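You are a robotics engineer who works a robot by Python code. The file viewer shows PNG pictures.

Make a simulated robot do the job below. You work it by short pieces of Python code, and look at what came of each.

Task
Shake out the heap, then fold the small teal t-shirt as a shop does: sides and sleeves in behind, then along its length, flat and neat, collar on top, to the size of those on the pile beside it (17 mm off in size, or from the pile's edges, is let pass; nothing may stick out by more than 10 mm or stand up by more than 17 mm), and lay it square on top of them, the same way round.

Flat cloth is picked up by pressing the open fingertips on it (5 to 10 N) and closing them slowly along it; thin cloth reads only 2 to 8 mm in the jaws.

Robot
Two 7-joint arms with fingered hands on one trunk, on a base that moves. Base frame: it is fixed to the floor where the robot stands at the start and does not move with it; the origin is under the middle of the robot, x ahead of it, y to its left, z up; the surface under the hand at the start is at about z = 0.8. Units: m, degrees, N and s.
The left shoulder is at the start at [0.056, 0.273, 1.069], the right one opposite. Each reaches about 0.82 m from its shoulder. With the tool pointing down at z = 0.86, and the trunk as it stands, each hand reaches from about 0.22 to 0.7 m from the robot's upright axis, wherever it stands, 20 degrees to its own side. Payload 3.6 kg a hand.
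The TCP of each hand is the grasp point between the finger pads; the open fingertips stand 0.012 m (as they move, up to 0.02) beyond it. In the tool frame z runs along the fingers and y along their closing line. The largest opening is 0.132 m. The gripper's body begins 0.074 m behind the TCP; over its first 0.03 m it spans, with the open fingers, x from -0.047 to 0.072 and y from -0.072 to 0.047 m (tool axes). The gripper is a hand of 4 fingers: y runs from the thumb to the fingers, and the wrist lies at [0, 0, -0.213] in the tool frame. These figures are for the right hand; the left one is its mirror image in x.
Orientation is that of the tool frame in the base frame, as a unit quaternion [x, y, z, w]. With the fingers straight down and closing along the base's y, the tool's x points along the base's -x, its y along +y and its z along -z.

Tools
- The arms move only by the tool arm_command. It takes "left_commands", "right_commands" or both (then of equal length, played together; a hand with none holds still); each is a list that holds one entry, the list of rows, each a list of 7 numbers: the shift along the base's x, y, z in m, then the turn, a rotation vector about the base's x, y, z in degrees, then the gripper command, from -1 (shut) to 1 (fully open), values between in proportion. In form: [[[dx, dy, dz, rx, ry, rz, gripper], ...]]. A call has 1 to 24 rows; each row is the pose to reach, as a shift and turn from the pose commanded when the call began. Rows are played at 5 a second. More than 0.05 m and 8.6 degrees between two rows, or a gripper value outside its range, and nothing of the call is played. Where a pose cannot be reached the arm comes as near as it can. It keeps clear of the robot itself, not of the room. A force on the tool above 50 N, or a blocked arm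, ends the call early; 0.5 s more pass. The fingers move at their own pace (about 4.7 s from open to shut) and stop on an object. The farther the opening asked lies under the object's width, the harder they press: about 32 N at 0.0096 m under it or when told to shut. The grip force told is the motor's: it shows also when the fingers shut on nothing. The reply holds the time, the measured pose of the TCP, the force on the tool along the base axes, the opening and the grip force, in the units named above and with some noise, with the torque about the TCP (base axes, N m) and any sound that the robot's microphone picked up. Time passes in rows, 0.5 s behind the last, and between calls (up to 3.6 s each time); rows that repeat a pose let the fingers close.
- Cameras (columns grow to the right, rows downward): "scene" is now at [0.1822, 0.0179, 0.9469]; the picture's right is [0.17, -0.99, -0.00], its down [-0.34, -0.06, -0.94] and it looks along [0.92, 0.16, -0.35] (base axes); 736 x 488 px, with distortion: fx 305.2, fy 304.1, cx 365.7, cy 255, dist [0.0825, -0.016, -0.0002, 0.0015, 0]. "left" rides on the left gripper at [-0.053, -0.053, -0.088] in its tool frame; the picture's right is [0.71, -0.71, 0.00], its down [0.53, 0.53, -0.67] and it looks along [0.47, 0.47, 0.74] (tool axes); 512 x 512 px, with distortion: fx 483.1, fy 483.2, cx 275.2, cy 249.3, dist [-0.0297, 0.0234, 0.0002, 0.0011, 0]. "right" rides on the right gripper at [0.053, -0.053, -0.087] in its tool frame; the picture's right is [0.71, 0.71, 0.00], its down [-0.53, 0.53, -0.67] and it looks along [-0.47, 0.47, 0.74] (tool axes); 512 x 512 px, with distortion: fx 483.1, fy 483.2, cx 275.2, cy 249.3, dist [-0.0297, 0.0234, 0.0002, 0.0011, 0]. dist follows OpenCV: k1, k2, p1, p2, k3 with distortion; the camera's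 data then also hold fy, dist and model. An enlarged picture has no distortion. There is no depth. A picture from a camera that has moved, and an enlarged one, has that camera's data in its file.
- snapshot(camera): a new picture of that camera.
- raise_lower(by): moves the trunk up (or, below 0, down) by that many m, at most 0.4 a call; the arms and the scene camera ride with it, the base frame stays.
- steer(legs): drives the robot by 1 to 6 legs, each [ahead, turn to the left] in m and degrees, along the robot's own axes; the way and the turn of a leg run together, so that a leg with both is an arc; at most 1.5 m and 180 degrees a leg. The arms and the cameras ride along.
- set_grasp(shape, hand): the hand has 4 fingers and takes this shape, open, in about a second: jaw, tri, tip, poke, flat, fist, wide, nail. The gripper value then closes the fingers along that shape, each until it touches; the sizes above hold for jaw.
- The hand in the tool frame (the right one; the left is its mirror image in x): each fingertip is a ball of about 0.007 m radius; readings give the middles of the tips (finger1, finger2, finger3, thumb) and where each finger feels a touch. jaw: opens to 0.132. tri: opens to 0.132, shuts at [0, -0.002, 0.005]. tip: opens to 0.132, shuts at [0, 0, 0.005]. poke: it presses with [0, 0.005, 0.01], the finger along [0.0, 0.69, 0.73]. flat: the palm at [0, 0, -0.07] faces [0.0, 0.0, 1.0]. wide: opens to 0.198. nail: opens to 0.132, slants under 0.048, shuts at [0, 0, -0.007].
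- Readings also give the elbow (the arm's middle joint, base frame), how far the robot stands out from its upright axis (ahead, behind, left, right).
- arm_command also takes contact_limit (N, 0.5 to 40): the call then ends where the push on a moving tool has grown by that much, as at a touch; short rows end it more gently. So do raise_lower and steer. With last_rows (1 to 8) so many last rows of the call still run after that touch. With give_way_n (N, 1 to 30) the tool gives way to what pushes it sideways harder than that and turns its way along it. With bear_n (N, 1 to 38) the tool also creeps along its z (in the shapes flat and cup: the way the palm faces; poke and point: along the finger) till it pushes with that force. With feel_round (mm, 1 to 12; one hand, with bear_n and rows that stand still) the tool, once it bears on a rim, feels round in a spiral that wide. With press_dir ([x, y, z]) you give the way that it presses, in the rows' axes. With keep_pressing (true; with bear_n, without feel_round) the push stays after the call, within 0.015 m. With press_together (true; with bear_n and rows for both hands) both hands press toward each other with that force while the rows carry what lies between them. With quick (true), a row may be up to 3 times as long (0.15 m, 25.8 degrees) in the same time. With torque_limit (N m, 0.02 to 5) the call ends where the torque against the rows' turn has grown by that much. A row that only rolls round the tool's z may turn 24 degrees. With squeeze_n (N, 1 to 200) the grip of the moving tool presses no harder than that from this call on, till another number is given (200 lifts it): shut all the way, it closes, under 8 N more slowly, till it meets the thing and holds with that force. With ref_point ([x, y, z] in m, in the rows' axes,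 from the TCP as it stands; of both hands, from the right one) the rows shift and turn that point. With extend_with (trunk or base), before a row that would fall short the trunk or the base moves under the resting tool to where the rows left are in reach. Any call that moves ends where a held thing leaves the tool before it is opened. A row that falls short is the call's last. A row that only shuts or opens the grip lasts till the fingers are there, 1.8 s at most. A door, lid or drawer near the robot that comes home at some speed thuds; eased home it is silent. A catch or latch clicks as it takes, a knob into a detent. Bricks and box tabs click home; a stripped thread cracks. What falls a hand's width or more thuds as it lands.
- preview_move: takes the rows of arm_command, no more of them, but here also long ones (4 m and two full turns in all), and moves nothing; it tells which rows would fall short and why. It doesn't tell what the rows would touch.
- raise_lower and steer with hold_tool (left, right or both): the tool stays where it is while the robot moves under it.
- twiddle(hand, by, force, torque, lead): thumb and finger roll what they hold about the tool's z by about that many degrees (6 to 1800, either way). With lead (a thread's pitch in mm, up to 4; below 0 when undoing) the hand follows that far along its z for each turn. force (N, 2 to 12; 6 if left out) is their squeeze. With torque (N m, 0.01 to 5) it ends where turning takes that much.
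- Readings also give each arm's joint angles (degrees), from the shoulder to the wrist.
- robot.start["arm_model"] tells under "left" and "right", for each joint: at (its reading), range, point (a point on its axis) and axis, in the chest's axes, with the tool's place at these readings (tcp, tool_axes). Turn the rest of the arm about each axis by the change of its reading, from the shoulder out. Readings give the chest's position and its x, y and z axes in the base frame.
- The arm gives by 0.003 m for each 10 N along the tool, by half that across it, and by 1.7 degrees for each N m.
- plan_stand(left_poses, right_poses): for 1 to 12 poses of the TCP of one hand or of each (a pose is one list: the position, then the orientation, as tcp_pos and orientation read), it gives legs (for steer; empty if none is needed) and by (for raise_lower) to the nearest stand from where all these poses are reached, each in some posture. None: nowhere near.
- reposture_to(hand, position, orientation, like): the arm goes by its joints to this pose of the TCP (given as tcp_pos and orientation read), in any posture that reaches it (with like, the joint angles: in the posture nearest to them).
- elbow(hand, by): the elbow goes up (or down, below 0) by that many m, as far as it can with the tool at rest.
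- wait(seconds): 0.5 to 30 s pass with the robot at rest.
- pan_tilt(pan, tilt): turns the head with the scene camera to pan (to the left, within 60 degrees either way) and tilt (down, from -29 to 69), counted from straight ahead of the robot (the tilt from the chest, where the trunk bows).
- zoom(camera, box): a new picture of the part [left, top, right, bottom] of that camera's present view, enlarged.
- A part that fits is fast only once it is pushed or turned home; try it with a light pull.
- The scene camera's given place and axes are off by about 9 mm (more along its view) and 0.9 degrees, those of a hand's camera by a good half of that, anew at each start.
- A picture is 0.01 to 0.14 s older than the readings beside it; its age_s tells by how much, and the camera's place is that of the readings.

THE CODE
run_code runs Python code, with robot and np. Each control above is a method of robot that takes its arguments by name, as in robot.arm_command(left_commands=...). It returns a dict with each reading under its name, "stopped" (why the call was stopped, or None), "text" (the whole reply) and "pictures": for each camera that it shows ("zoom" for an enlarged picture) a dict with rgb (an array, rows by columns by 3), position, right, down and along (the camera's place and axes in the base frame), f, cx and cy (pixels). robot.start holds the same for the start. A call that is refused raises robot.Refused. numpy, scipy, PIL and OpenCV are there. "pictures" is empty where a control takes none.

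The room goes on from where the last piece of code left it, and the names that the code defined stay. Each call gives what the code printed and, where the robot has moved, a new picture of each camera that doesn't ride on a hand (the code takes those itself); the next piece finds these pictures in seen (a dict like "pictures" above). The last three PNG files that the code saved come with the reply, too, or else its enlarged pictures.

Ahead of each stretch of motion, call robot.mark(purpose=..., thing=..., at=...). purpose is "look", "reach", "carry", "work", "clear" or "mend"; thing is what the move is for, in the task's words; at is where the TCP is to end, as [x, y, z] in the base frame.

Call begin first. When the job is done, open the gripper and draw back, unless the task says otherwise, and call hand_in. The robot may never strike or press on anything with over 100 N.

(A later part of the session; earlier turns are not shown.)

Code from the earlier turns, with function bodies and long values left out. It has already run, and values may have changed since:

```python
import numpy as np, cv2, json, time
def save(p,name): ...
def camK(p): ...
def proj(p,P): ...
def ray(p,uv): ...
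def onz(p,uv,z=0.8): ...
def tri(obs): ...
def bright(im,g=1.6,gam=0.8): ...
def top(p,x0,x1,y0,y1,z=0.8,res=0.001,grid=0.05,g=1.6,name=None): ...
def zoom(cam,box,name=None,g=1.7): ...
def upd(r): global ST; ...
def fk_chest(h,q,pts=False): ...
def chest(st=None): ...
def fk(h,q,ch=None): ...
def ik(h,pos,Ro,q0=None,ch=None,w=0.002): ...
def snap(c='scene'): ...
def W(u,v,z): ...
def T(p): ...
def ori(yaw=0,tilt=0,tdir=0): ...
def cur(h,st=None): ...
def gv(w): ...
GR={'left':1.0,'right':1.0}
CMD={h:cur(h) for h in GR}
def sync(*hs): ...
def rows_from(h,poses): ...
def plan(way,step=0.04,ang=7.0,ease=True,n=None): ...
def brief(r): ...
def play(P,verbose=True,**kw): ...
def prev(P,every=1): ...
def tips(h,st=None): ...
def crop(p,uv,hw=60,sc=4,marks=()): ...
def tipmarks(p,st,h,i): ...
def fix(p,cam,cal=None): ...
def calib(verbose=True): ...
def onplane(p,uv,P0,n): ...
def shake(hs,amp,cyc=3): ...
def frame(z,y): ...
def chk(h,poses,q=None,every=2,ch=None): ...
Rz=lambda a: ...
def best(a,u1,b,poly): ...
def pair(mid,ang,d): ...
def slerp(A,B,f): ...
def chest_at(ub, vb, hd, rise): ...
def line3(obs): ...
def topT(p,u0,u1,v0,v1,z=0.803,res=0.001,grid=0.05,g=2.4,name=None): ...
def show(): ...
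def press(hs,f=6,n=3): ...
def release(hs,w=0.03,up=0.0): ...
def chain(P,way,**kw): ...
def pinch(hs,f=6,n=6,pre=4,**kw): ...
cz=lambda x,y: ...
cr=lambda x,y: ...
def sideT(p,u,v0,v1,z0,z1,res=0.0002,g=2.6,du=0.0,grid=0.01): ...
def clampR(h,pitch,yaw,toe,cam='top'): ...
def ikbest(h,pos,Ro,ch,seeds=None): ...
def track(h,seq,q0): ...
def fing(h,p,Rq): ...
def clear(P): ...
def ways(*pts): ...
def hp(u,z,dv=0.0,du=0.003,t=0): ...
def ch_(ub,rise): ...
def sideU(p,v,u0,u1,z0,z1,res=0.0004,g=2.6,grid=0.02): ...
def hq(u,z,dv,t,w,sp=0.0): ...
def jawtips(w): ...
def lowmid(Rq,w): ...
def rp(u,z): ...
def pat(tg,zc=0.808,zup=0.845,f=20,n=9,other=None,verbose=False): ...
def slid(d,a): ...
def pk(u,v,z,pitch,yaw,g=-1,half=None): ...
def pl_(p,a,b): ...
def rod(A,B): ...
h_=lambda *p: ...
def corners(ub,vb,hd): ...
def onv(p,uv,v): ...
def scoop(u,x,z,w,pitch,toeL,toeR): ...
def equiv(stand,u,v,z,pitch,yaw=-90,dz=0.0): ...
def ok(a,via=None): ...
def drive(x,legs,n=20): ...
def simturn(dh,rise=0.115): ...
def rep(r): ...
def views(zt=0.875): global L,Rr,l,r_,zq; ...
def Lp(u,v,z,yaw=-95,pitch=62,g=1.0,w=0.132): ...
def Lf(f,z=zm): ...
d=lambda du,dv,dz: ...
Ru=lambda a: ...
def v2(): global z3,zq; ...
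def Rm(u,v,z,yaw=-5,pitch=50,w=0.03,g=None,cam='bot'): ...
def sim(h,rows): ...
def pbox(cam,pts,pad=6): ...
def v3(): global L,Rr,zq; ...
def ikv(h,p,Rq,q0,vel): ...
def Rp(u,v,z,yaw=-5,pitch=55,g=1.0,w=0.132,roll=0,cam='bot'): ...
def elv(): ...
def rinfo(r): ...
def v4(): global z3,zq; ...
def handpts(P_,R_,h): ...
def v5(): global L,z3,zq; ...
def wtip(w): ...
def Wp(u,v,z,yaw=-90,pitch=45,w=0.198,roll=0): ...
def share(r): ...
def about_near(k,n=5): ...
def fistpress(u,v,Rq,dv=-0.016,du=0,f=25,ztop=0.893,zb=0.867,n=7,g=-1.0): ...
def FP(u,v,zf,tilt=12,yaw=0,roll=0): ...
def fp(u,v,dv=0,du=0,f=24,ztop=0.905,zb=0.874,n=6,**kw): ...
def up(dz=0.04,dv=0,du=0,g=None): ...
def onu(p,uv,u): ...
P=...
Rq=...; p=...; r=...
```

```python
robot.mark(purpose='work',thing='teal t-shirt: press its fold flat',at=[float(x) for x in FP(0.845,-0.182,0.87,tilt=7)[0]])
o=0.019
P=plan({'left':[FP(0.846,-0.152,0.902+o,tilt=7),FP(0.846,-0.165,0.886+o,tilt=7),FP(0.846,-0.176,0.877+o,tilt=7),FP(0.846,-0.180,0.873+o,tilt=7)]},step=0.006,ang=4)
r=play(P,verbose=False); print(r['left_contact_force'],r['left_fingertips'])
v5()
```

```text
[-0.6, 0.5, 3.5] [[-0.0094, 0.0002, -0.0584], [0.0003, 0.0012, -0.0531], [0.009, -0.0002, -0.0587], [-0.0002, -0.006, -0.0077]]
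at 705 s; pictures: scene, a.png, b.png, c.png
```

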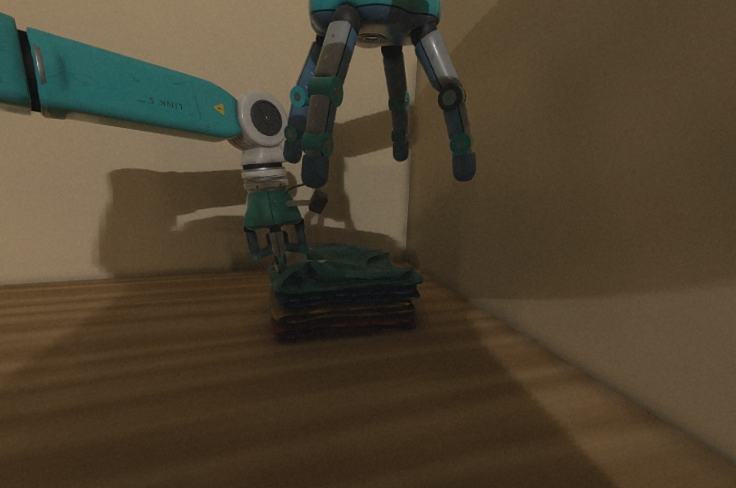

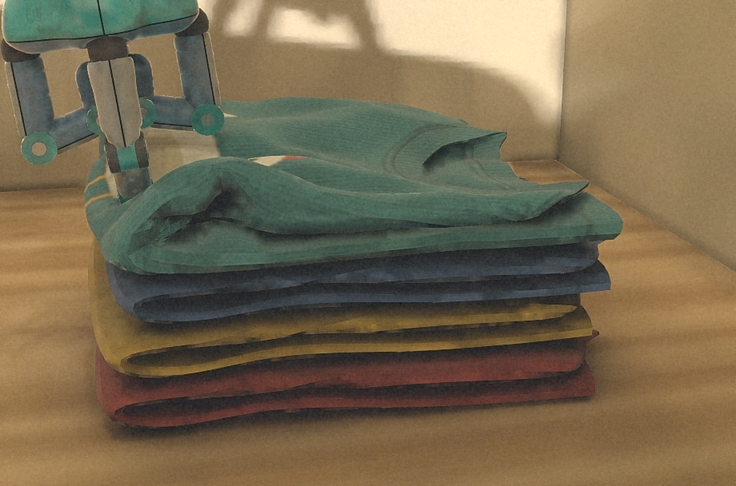

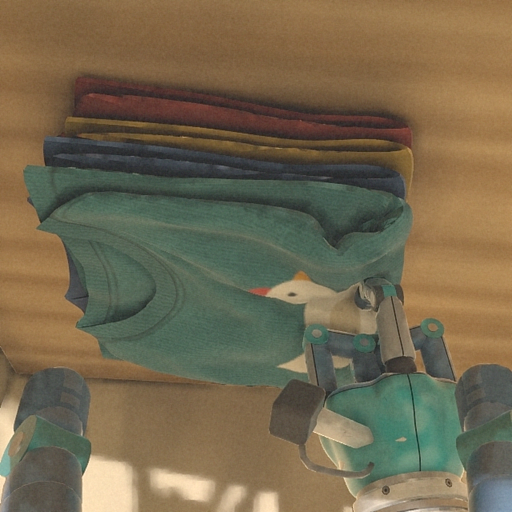

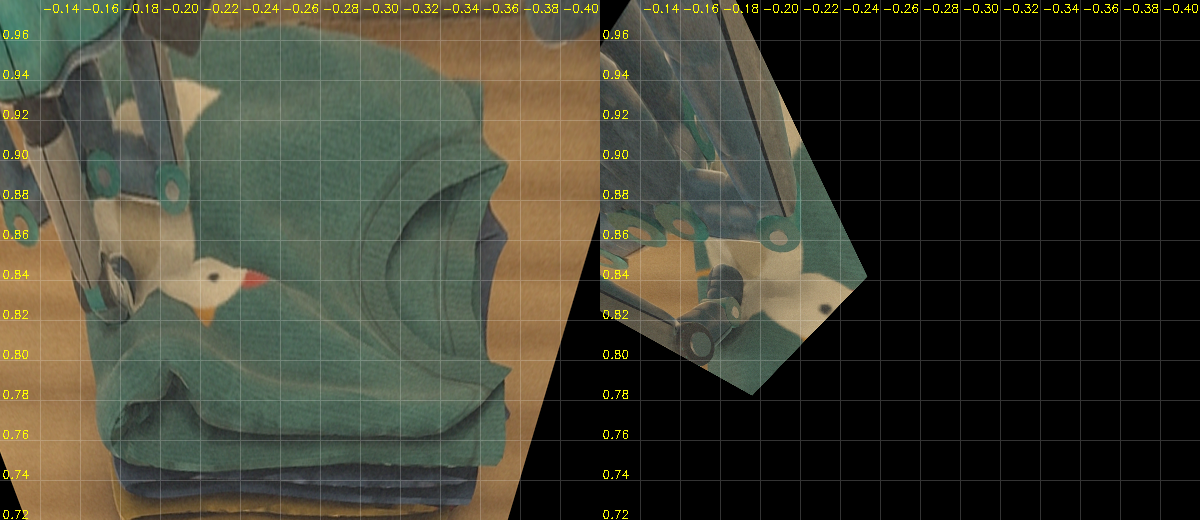

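```python
P=plan({'left':[FP(0.846,-0.180,0.882,tilt=7),FP(0.846,-0.181,0.873,tilt=7)]},step=0.005,ang=4)
r=play(P,verbose=False,contact_limit=10); print(r['left_contact_force'],r['left_fingertips'],r['stopped'])
pc,Rc_=cur('left'); print(T(pc+Rc_@np.array([0,0,-0.025])))
v5()
```

```text
[0.5, -0.4, 6.1] [[-0.0094, 0.0002, -0.0584], [0.0003, 0.0012, -0.0531], [0.009, -0.0002, -0.0587], [-0.0001, 0.0029, -0.0073]] stopped in row 4 (left hand): the force on the tool changed by as much as was asked; the commanded pose now lies on the row's line, as far along as the tool got
[ 0.8453453  -0.18095047  0.89307371]
at 707 s; pictures: scene, a.png, b.png, c.png
```

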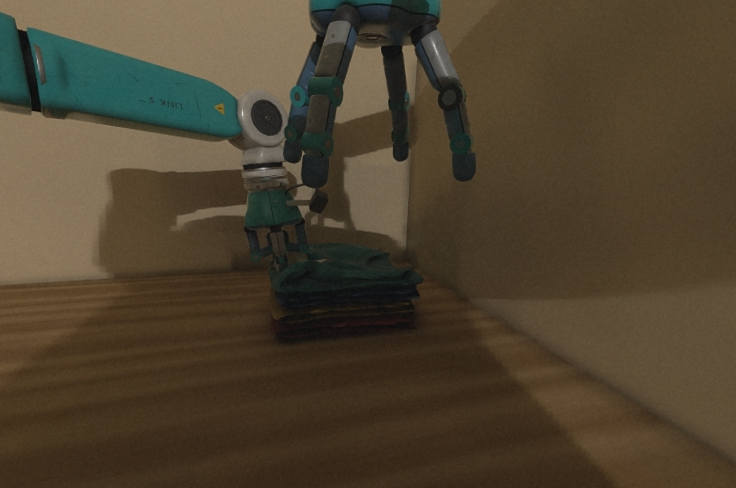

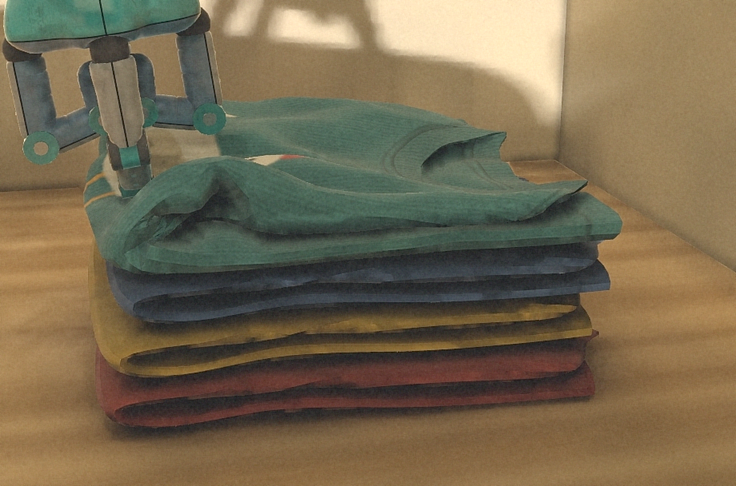

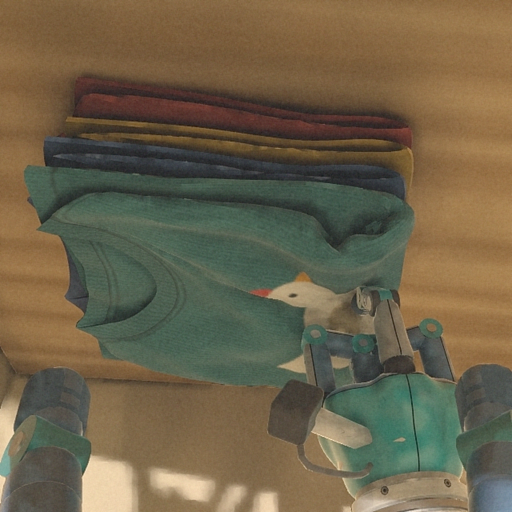

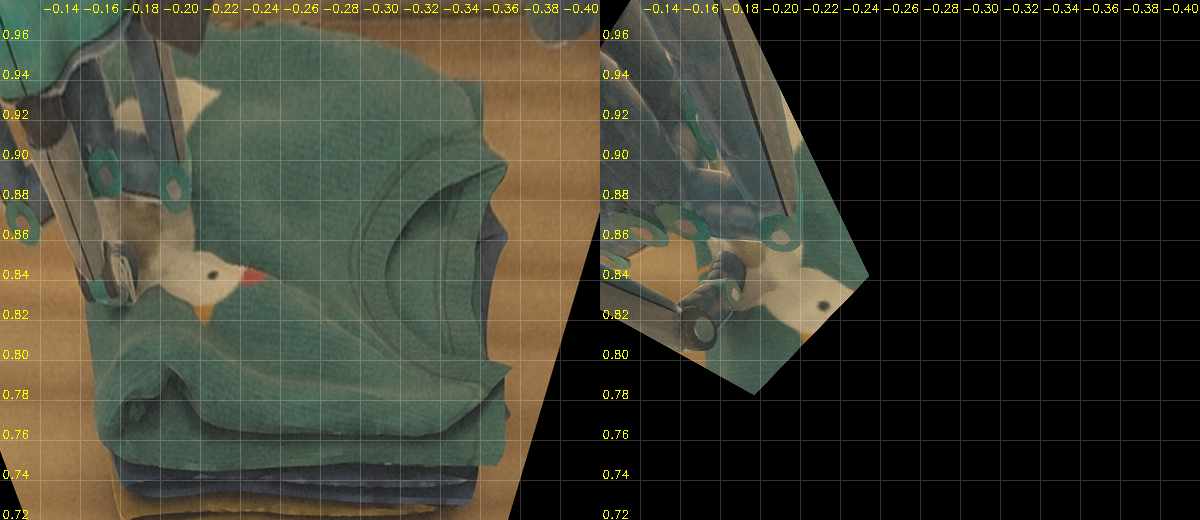

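```python
sync('left')
P=plan({'left':[FP(0.846,-0.179,0.912,tilt=7),FP(0.846,-0.165,0.922,tilt=7),FP(0.846,-0.152,0.918,tilt=7)]},step=0.008,ang=4)
r=play(P,verbose=False); print(r['left_contact_force'],r['left_fingertips'],r['stopped'])
pc,Rc_=cur('left'); print(T(pc+Rc_@np.array([0,0,-0.025])))
v5()
```

```text
[-0.1, -0.1, 0.2] [[-0.0094, 0.0002, -0.0584], [0.0003, 0.0012, -0.0531], [0.009, -0.0002, -0.0587], [-0.0006, -0.0026, -0.0031]] None
[ 0.84723358 -0.15055437  0.91461476]
at 709 s; pictures: scene, a.png, b.png, c.png
```

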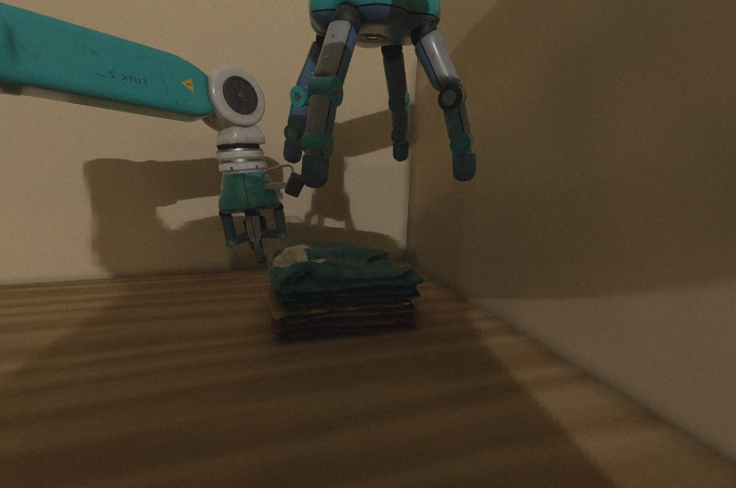

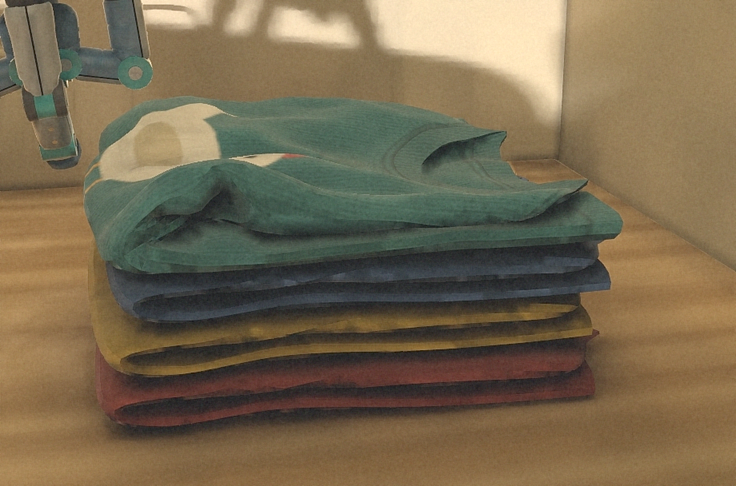

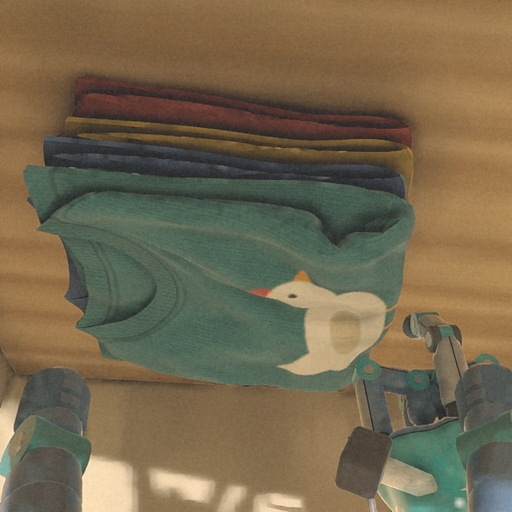

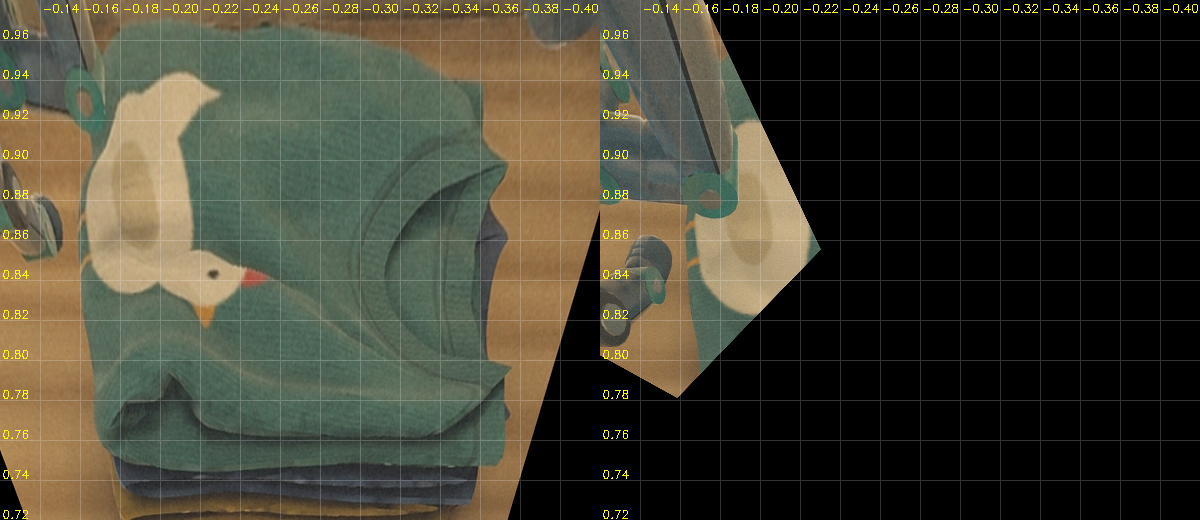

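```python
P=plan({'left':[FP(0.842,-0.158,0.906,tilt=7),FP(0.842,-0.170,0.899,tilt=7),FP(0.842,-0.186,0.896,tilt=7)]},step=0.006,ang=4)
r=play(P,verbose=False); print(r['left_contact_force'],r['left_fingertips'],r['stopped'])
p,R_=CMD['left']
r=play({'left':[(p,R_,-1.0)]*9},bear_n=20,press_dir=[0,0,-1],verbose=False); print(r['left_contact_force'],r['left_fingertips'],r['stopped'])
pc,Rc_=cur('left'); print(T(pc+Rc_@np.array([0,0,-0.025])))
CMD['left']=(pc-np.array([0,0,0.00055*r['left_contact_force'][2]]),R_)
v5()
```

```text
[-0.1, 1.4, 1.7] [[-0.0094, 0.0002, -0.0584], [0.0003, 0.0012, -0.0531], [0.009, -0.0002, -0.0587], [0.0008, -0.0028, -0.0045]] None
[-8.2, 2.7, 19.8] [[-0.0094, 0.0002, -0.0584], [0.0003, 0.0012, -0.0531], [0.009, -0.0002, -0.0587], [0.0001, 0.0037, -0.0105]] None
[ 0.83970563 -0.18611483  0.8847908 ]
at 714 s; pictures: scene, a.png, b.png, c.png
```

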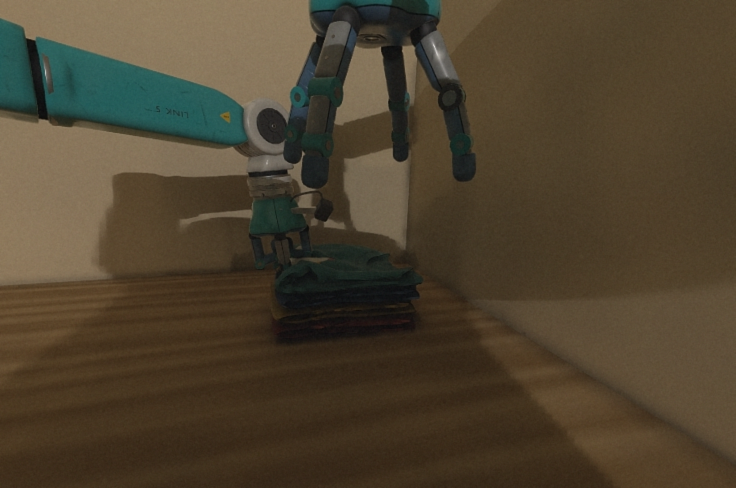

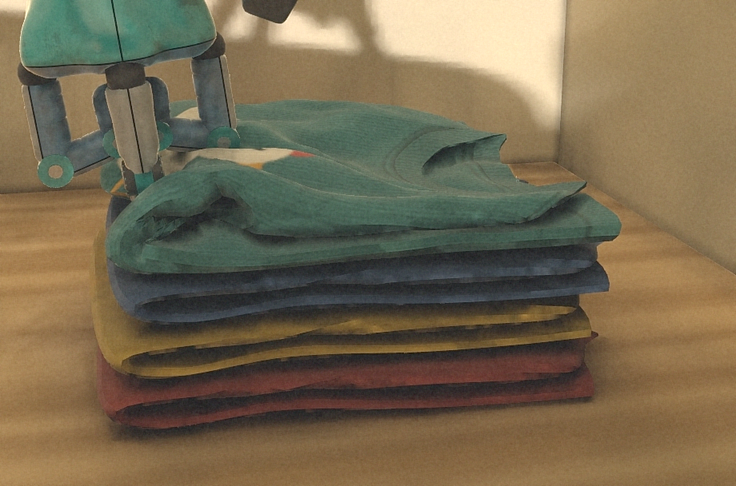

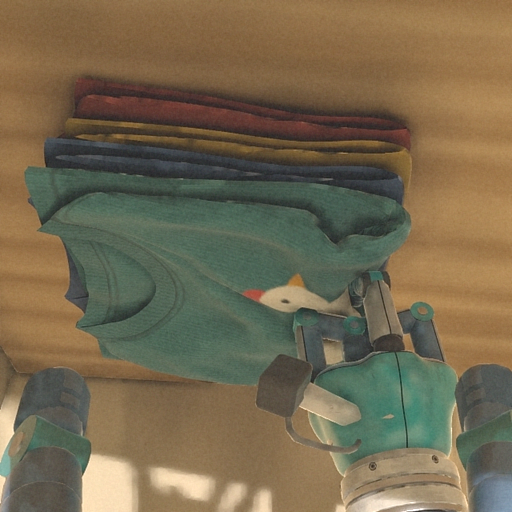

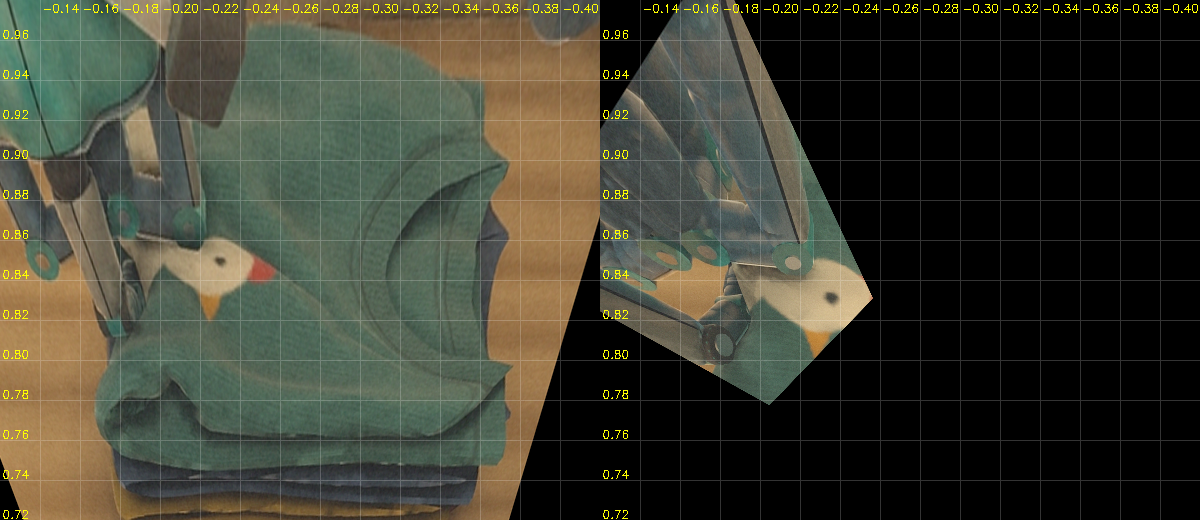

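```python
r=up(0.06,dv=0.01)
p,R_=CMD['left']
r=play(plan({'left':[(W(0.842,-0.185,0.945),clampR('left',72,-115,0,'top'),1.0)]},step=0.02,ang=5),verbose=False)
r=robot.set_grasp(shape='jaw',hand='left'); upd(r); GR['left']=1.0
r=play(plan({'left':[Lp(0.846,-0.160,0.925,-90)]},step=0.02,ang=5),verbose=False)
print(np.round([T(t) for t in tips('left')],4))
v5()
```

```text
[[ 0.9003 -0.2496  0.9719]
 [ 0.8993 -0.1584  0.923 ]
 [ 0.7974 -0.1575  0.9236]
 [ 0.7977 -0.2486  0.9728]]
at 719 s; pictures: scene, a.png, b.png, c.png
```

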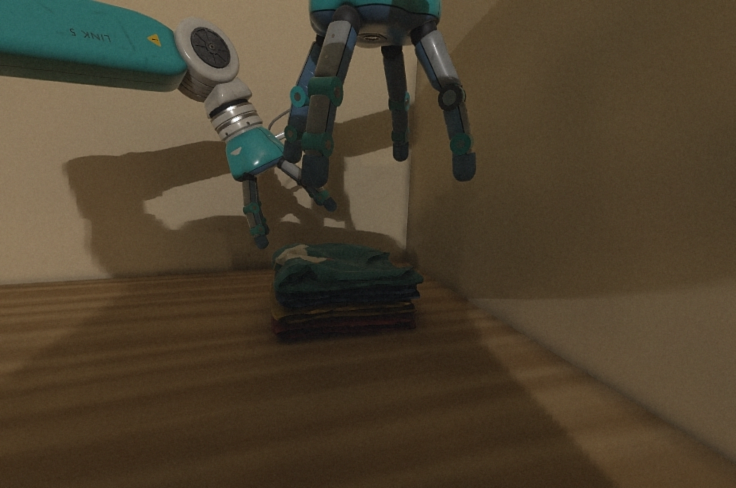

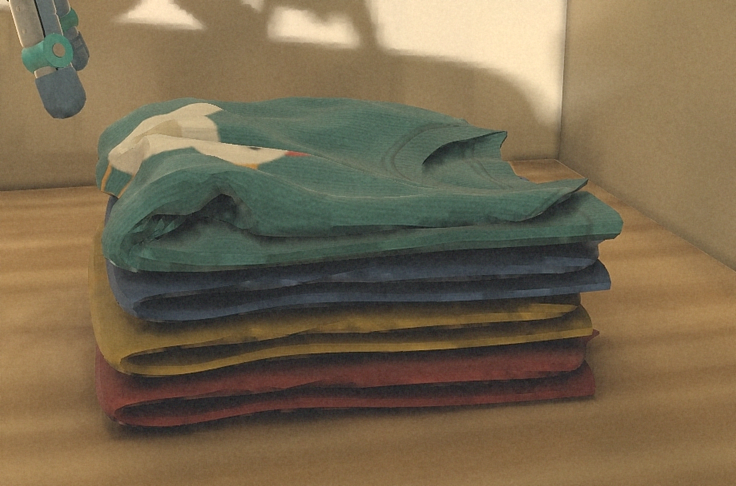

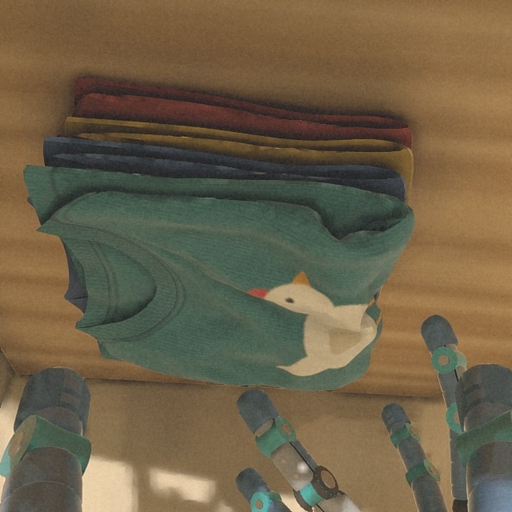

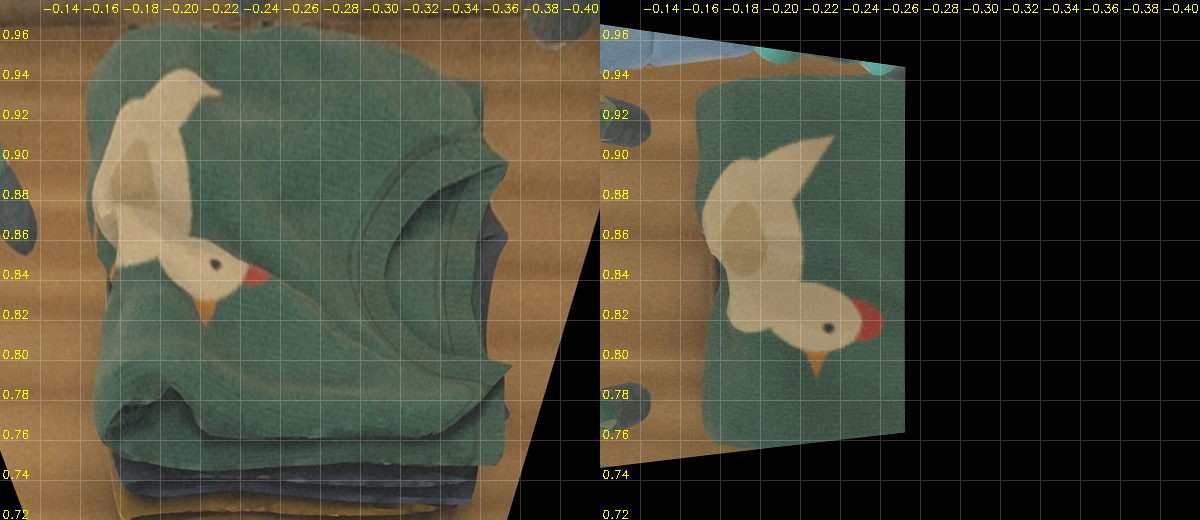

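```python
def nose(uc,yaw=-90,v0=-0.158,v1=-0.182,f=16,z0=0.880,z1=0.8765):
    P=plan({'left':[Lp(uc,v0+0.002,0.90,yaw),Lp(uc,v0,z0,yaw)]},step=0.014,ang=3)
    P=chain(P,{'left':[Lp(uc,0.5*(v0+v1),0.5*(z0+z1)-0.0005,yaw),Lp(uc,v1,z1,yaw)]},step=0.005,ang=2)
    r=play(P,verbose=False); share(r)
    p,R_=CMD['left']
    r=play({'left':[(p,R_,1.0)]*6},bear_n=f,press_dir=[0,0,-1],verbose=False); share(r)
    pc,_=cur('left'); CMD['left']=(pc-np.array([0,0,0.00055*r['left_contact_force'][2]]),R_)
    return r
sync('left')
robot.mark(purpose='work',thing='teal t-shirt: press its fold flat',at=[float(x) for x in Lp(0.825,-0.182,0.875,-90.5)[0]])
r=nose(0.825,-90.5)
v5()
```

```text
F [0.3 0.5 1.1] M [0.08 0.03 0.  ] centre of push u 0.789 tips [ 0.8758 -0.1833  0.8771] [ 0.7729 -0.182   0.8766] []
F [-0.8  0.1 14.4] M [ 0.63 -0.22  0.  ] centre of push u 0.842 tips [ 0.8765 -0.184   0.8715] [ 0.7735 -0.1821  0.8689] ['left_touch: [-, -, [0.079, 0.0031, 0.0097], -]']
at 724 s; pictures: scene, a.png, b.png, c.png
```

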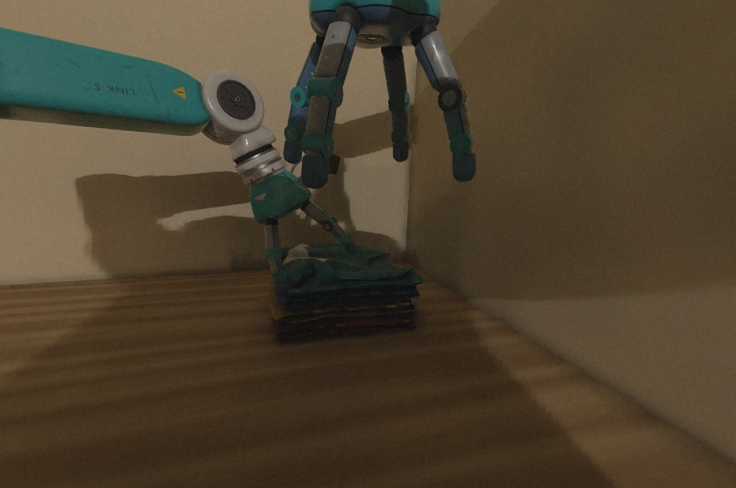

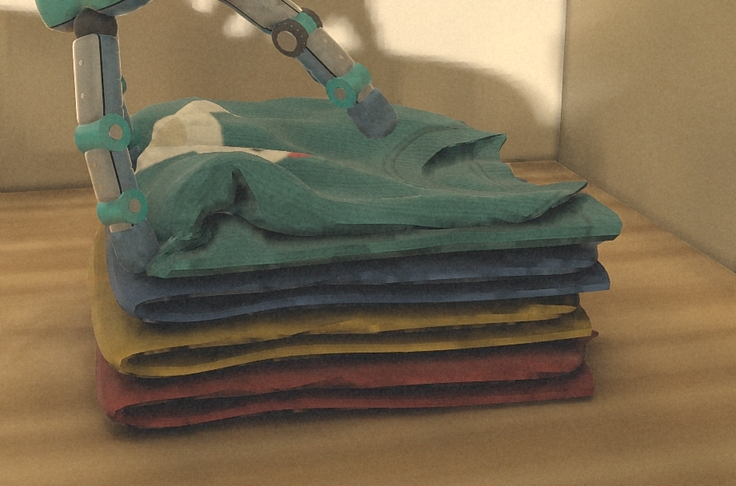

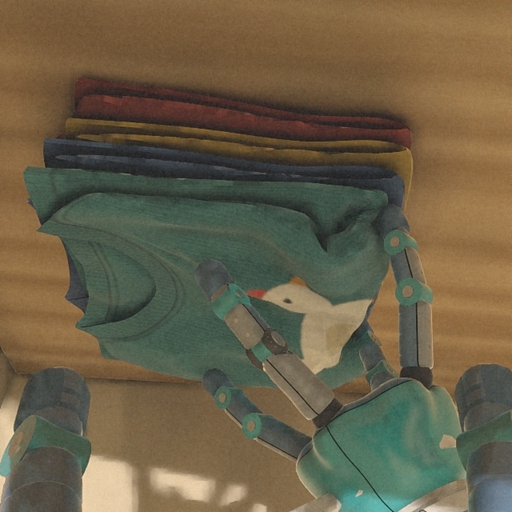

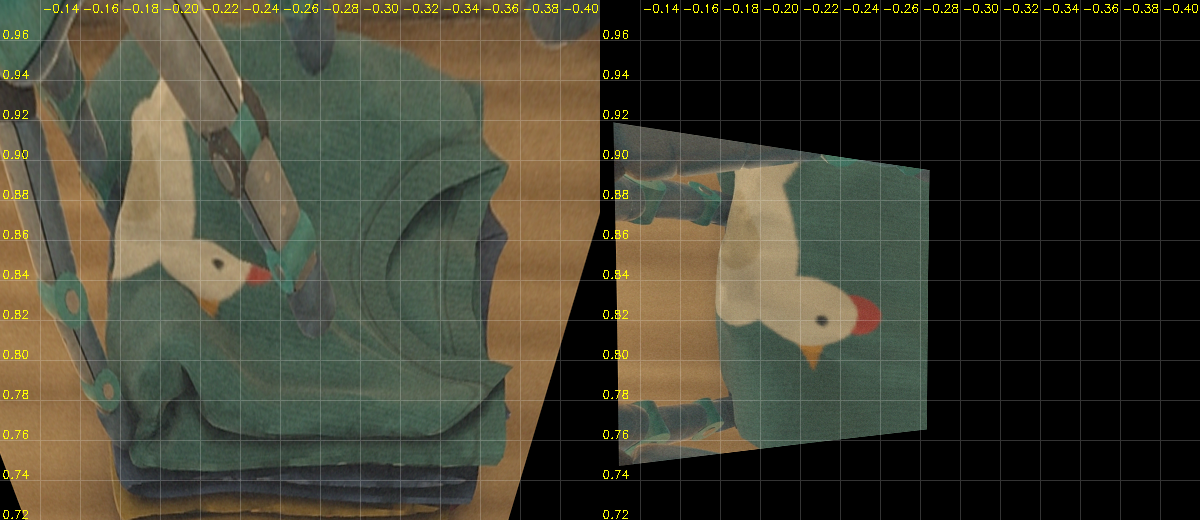

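```python
P=plan({'left':[Lp(0.825,-0.180,0.885,-90.5),Lp(0.825,-0.176,0.905,-90.5)]},step=0.012,ang=3)
r=play(P,verbose=False); share(r)
v5()
```

```text
F [0.3 0.3 0.2] M [-0.04  0.02 -0.02] centre of push u 0.639 tips [ 0.8772 -0.176   0.9035] [ 0.774  -0.1754  0.9029] []
at 725 s; pictures: scene, a.png, b.png, c.png
```

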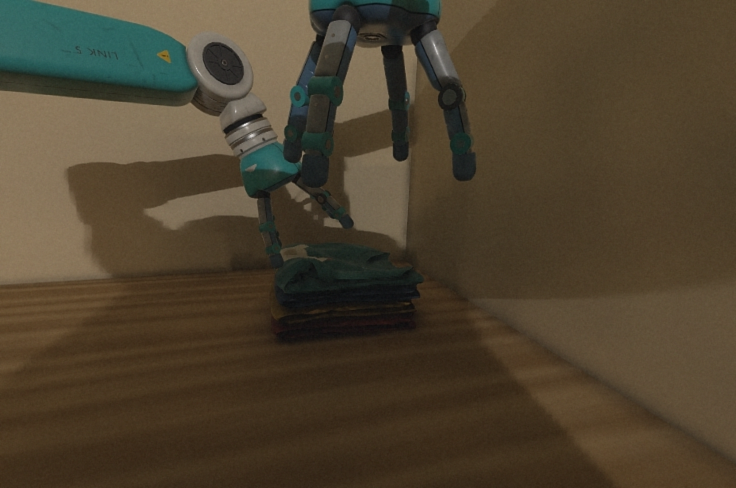

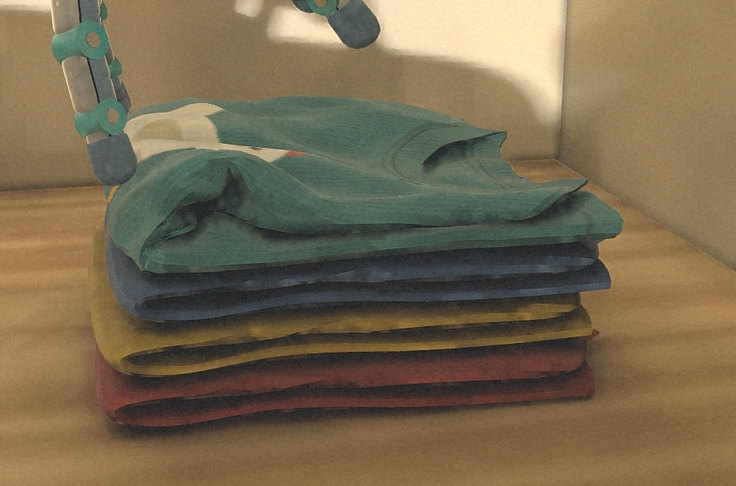

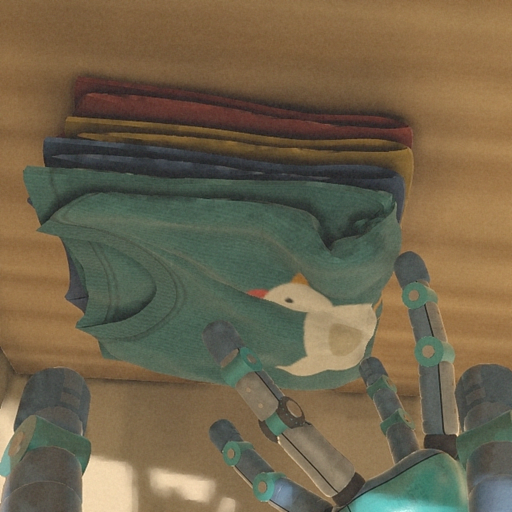

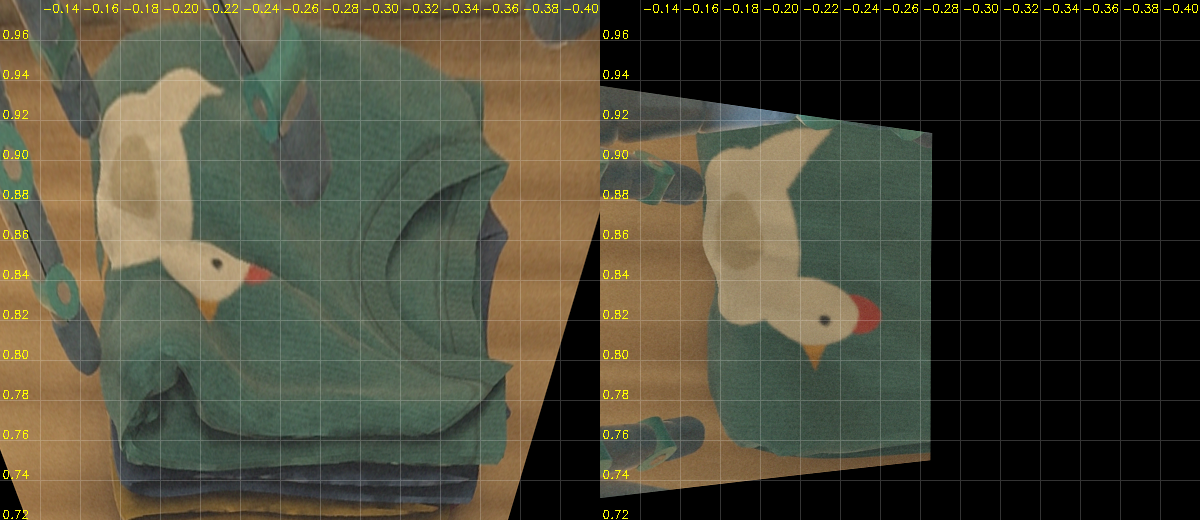

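```python
def pat(pose,hover,f=16,n=6,g=1.0,step=0.008):
    P=plan({'left':[hover]},step=0.016,ang=4)
    P=chain(P,{'left':[pose]},step=step,ang=3)
    r=play(P,verbose=False)
    p,R_=CMD['left']
    r=play({'left':[(p,R_,g)]*n},bear_n=f,press_dir=[0,0,-1],verbose=False); share(r)
    pc,_=cur('left'); CMD['left']=(pc-np.array([0,0,0.00055*r['left_contact_force'][2]]),R_)
    return r
r=pat(Lp(0.825,-0.1835,0.877,-88.5),Lp(0.825,-0.181,0.898,-88.5))
v5()
```

```text
F [ 1.4  0.4 15.8] M [ 0.61  0.27 -0.07] centre of push u 0.806 tips [ 0.877  -0.1813  0.8728] [ 0.7741 -0.185   0.8724] []
at 728 s; pictures: scene, a.png, b.png, c.png
```

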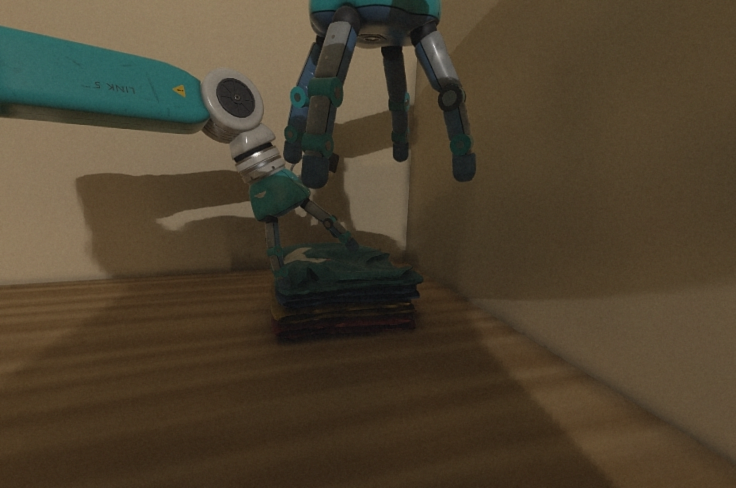

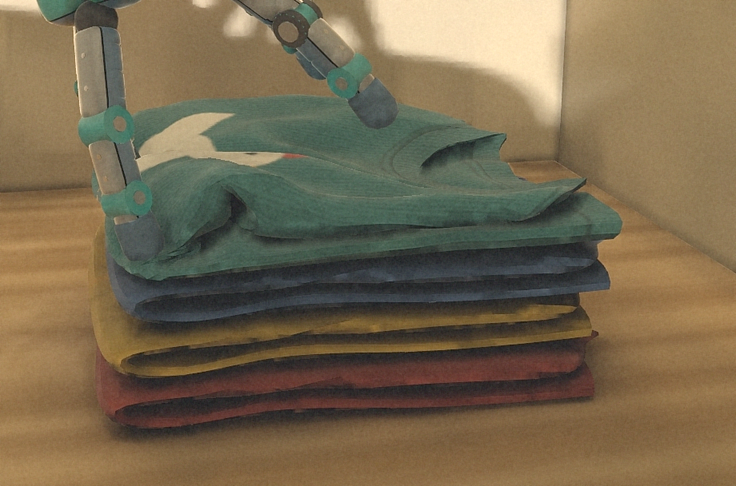

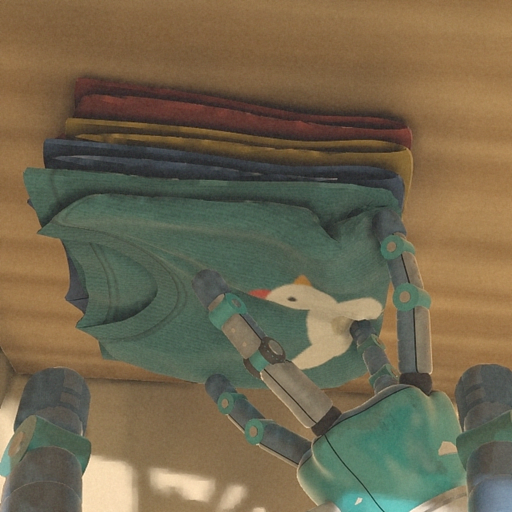

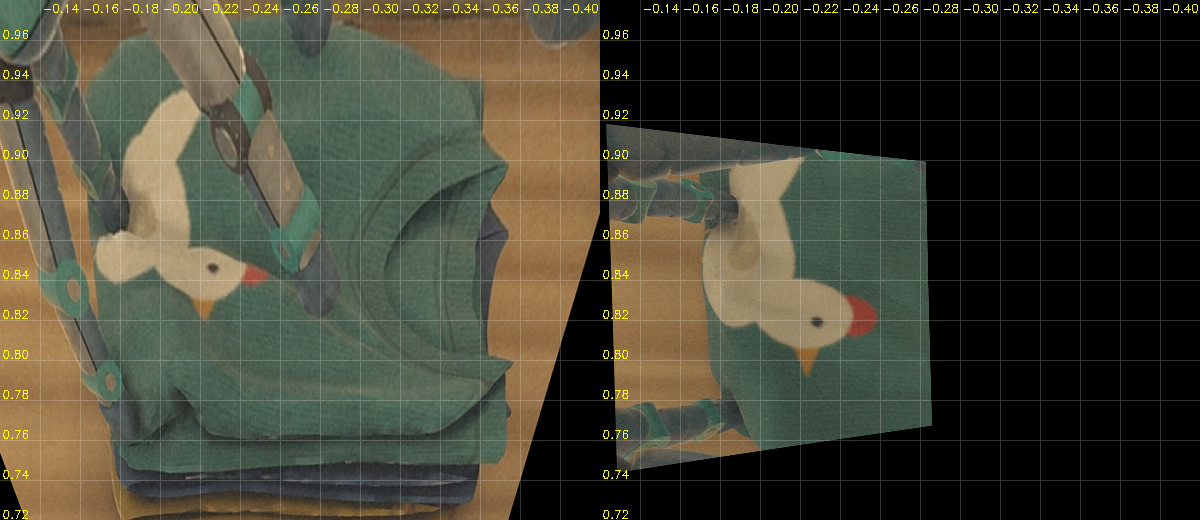

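```python
P=plan({'left':[Lp(0.825,-0.182,0.888,-88.5),Lp(0.84,-0.174,0.907,-89)]},step=0.014,ang=3); r=play(P,verbose=False)
r=pat(Lp(0.868,-0.183,0.877,-90.5),Lp(0.868,-0.172,0.902,-89))
v5()
```

```text
F [-0.1  0.3 15.7] M [ 0.7  -0.12  0.07] centre of push u 0.875 tips [ 0.9201 -0.1839  0.8743] [ 0.8169 -0.1842  0.8713] []
at 733 s; pictures: scene, a.png, b.png, c.png
```

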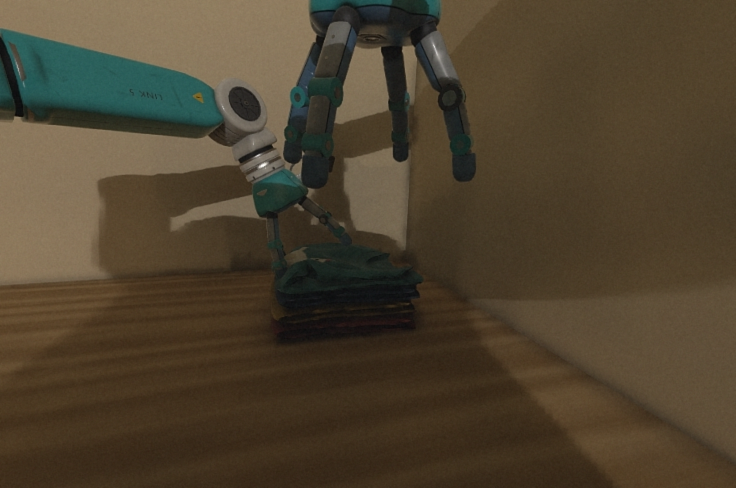

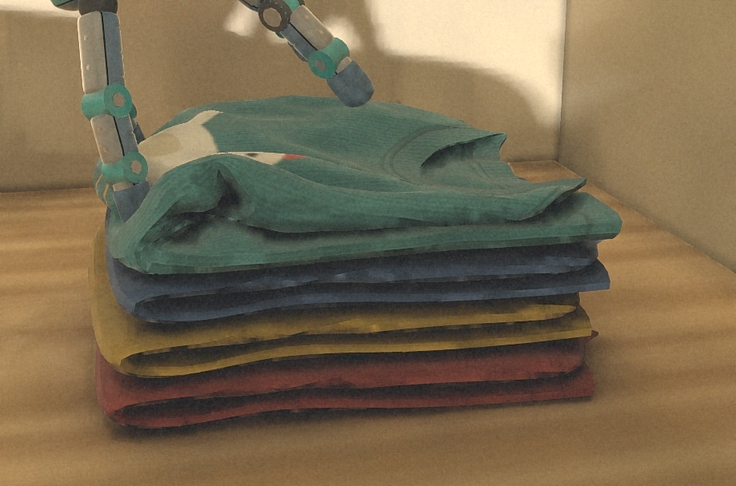

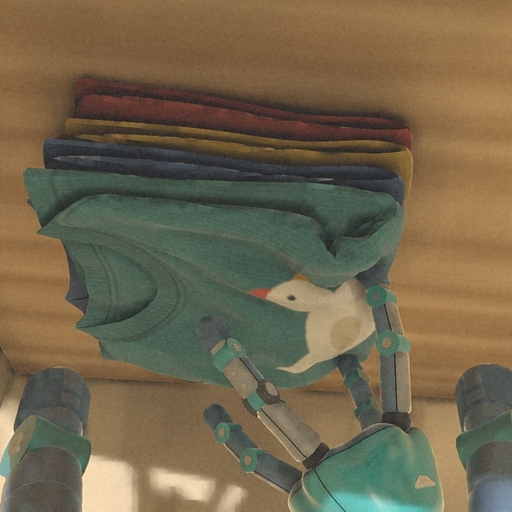

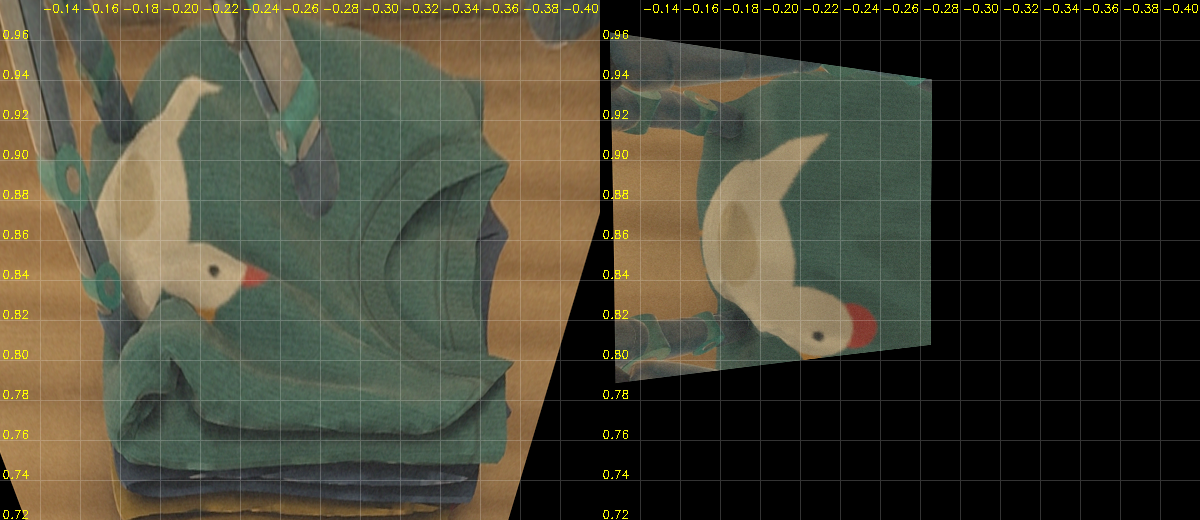

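```python
P=plan({'left':[Lp(0.868,-0.183,0.892,-90.5),Lp(0.85,-0.205,0.93,-90)]},step=0.016,ang=3); r=play(P,verbose=False)
r=robot.set_grasp(shape='wide',hand='left'); upd(r); GR['left']=1.0
WT={0.198:(0.1045,-0.018),0.182:(0.0988,-0.012),0.15:(0.083,-0.002)}
robot.mark(purpose='work',thing='teal t-shirt: smooth its side folds flat toward the collar',at=[float(x) for x in Wp(0.847,-0.22,0.877,-90,54)[0]])
P=plan({'left':[Wp(0.848,-0.194,0.915,-90,56)]},step=0.016,ang=4)
P=chain(P,{'left':[Wp(0.848,-0.200,0.897,-90,55),Wp(0.847,-0.212,0.885,-90,54),Wp(0.847,-0.220,0.880,-90,54)]},step=0.006,ang=3)
r=play(P,verbose=False); share(r)
v5()
```

```text
F [0.3 1.2 1.4] M [ 0.11 -0.01  0.  ] centre of push u 0.851 tips [ 0.9209 -0.2201  0.8801] [ 0.7738 -0.219   0.8796] []
at 738 s; pictures: scene, a.png, b.png, c.png
```

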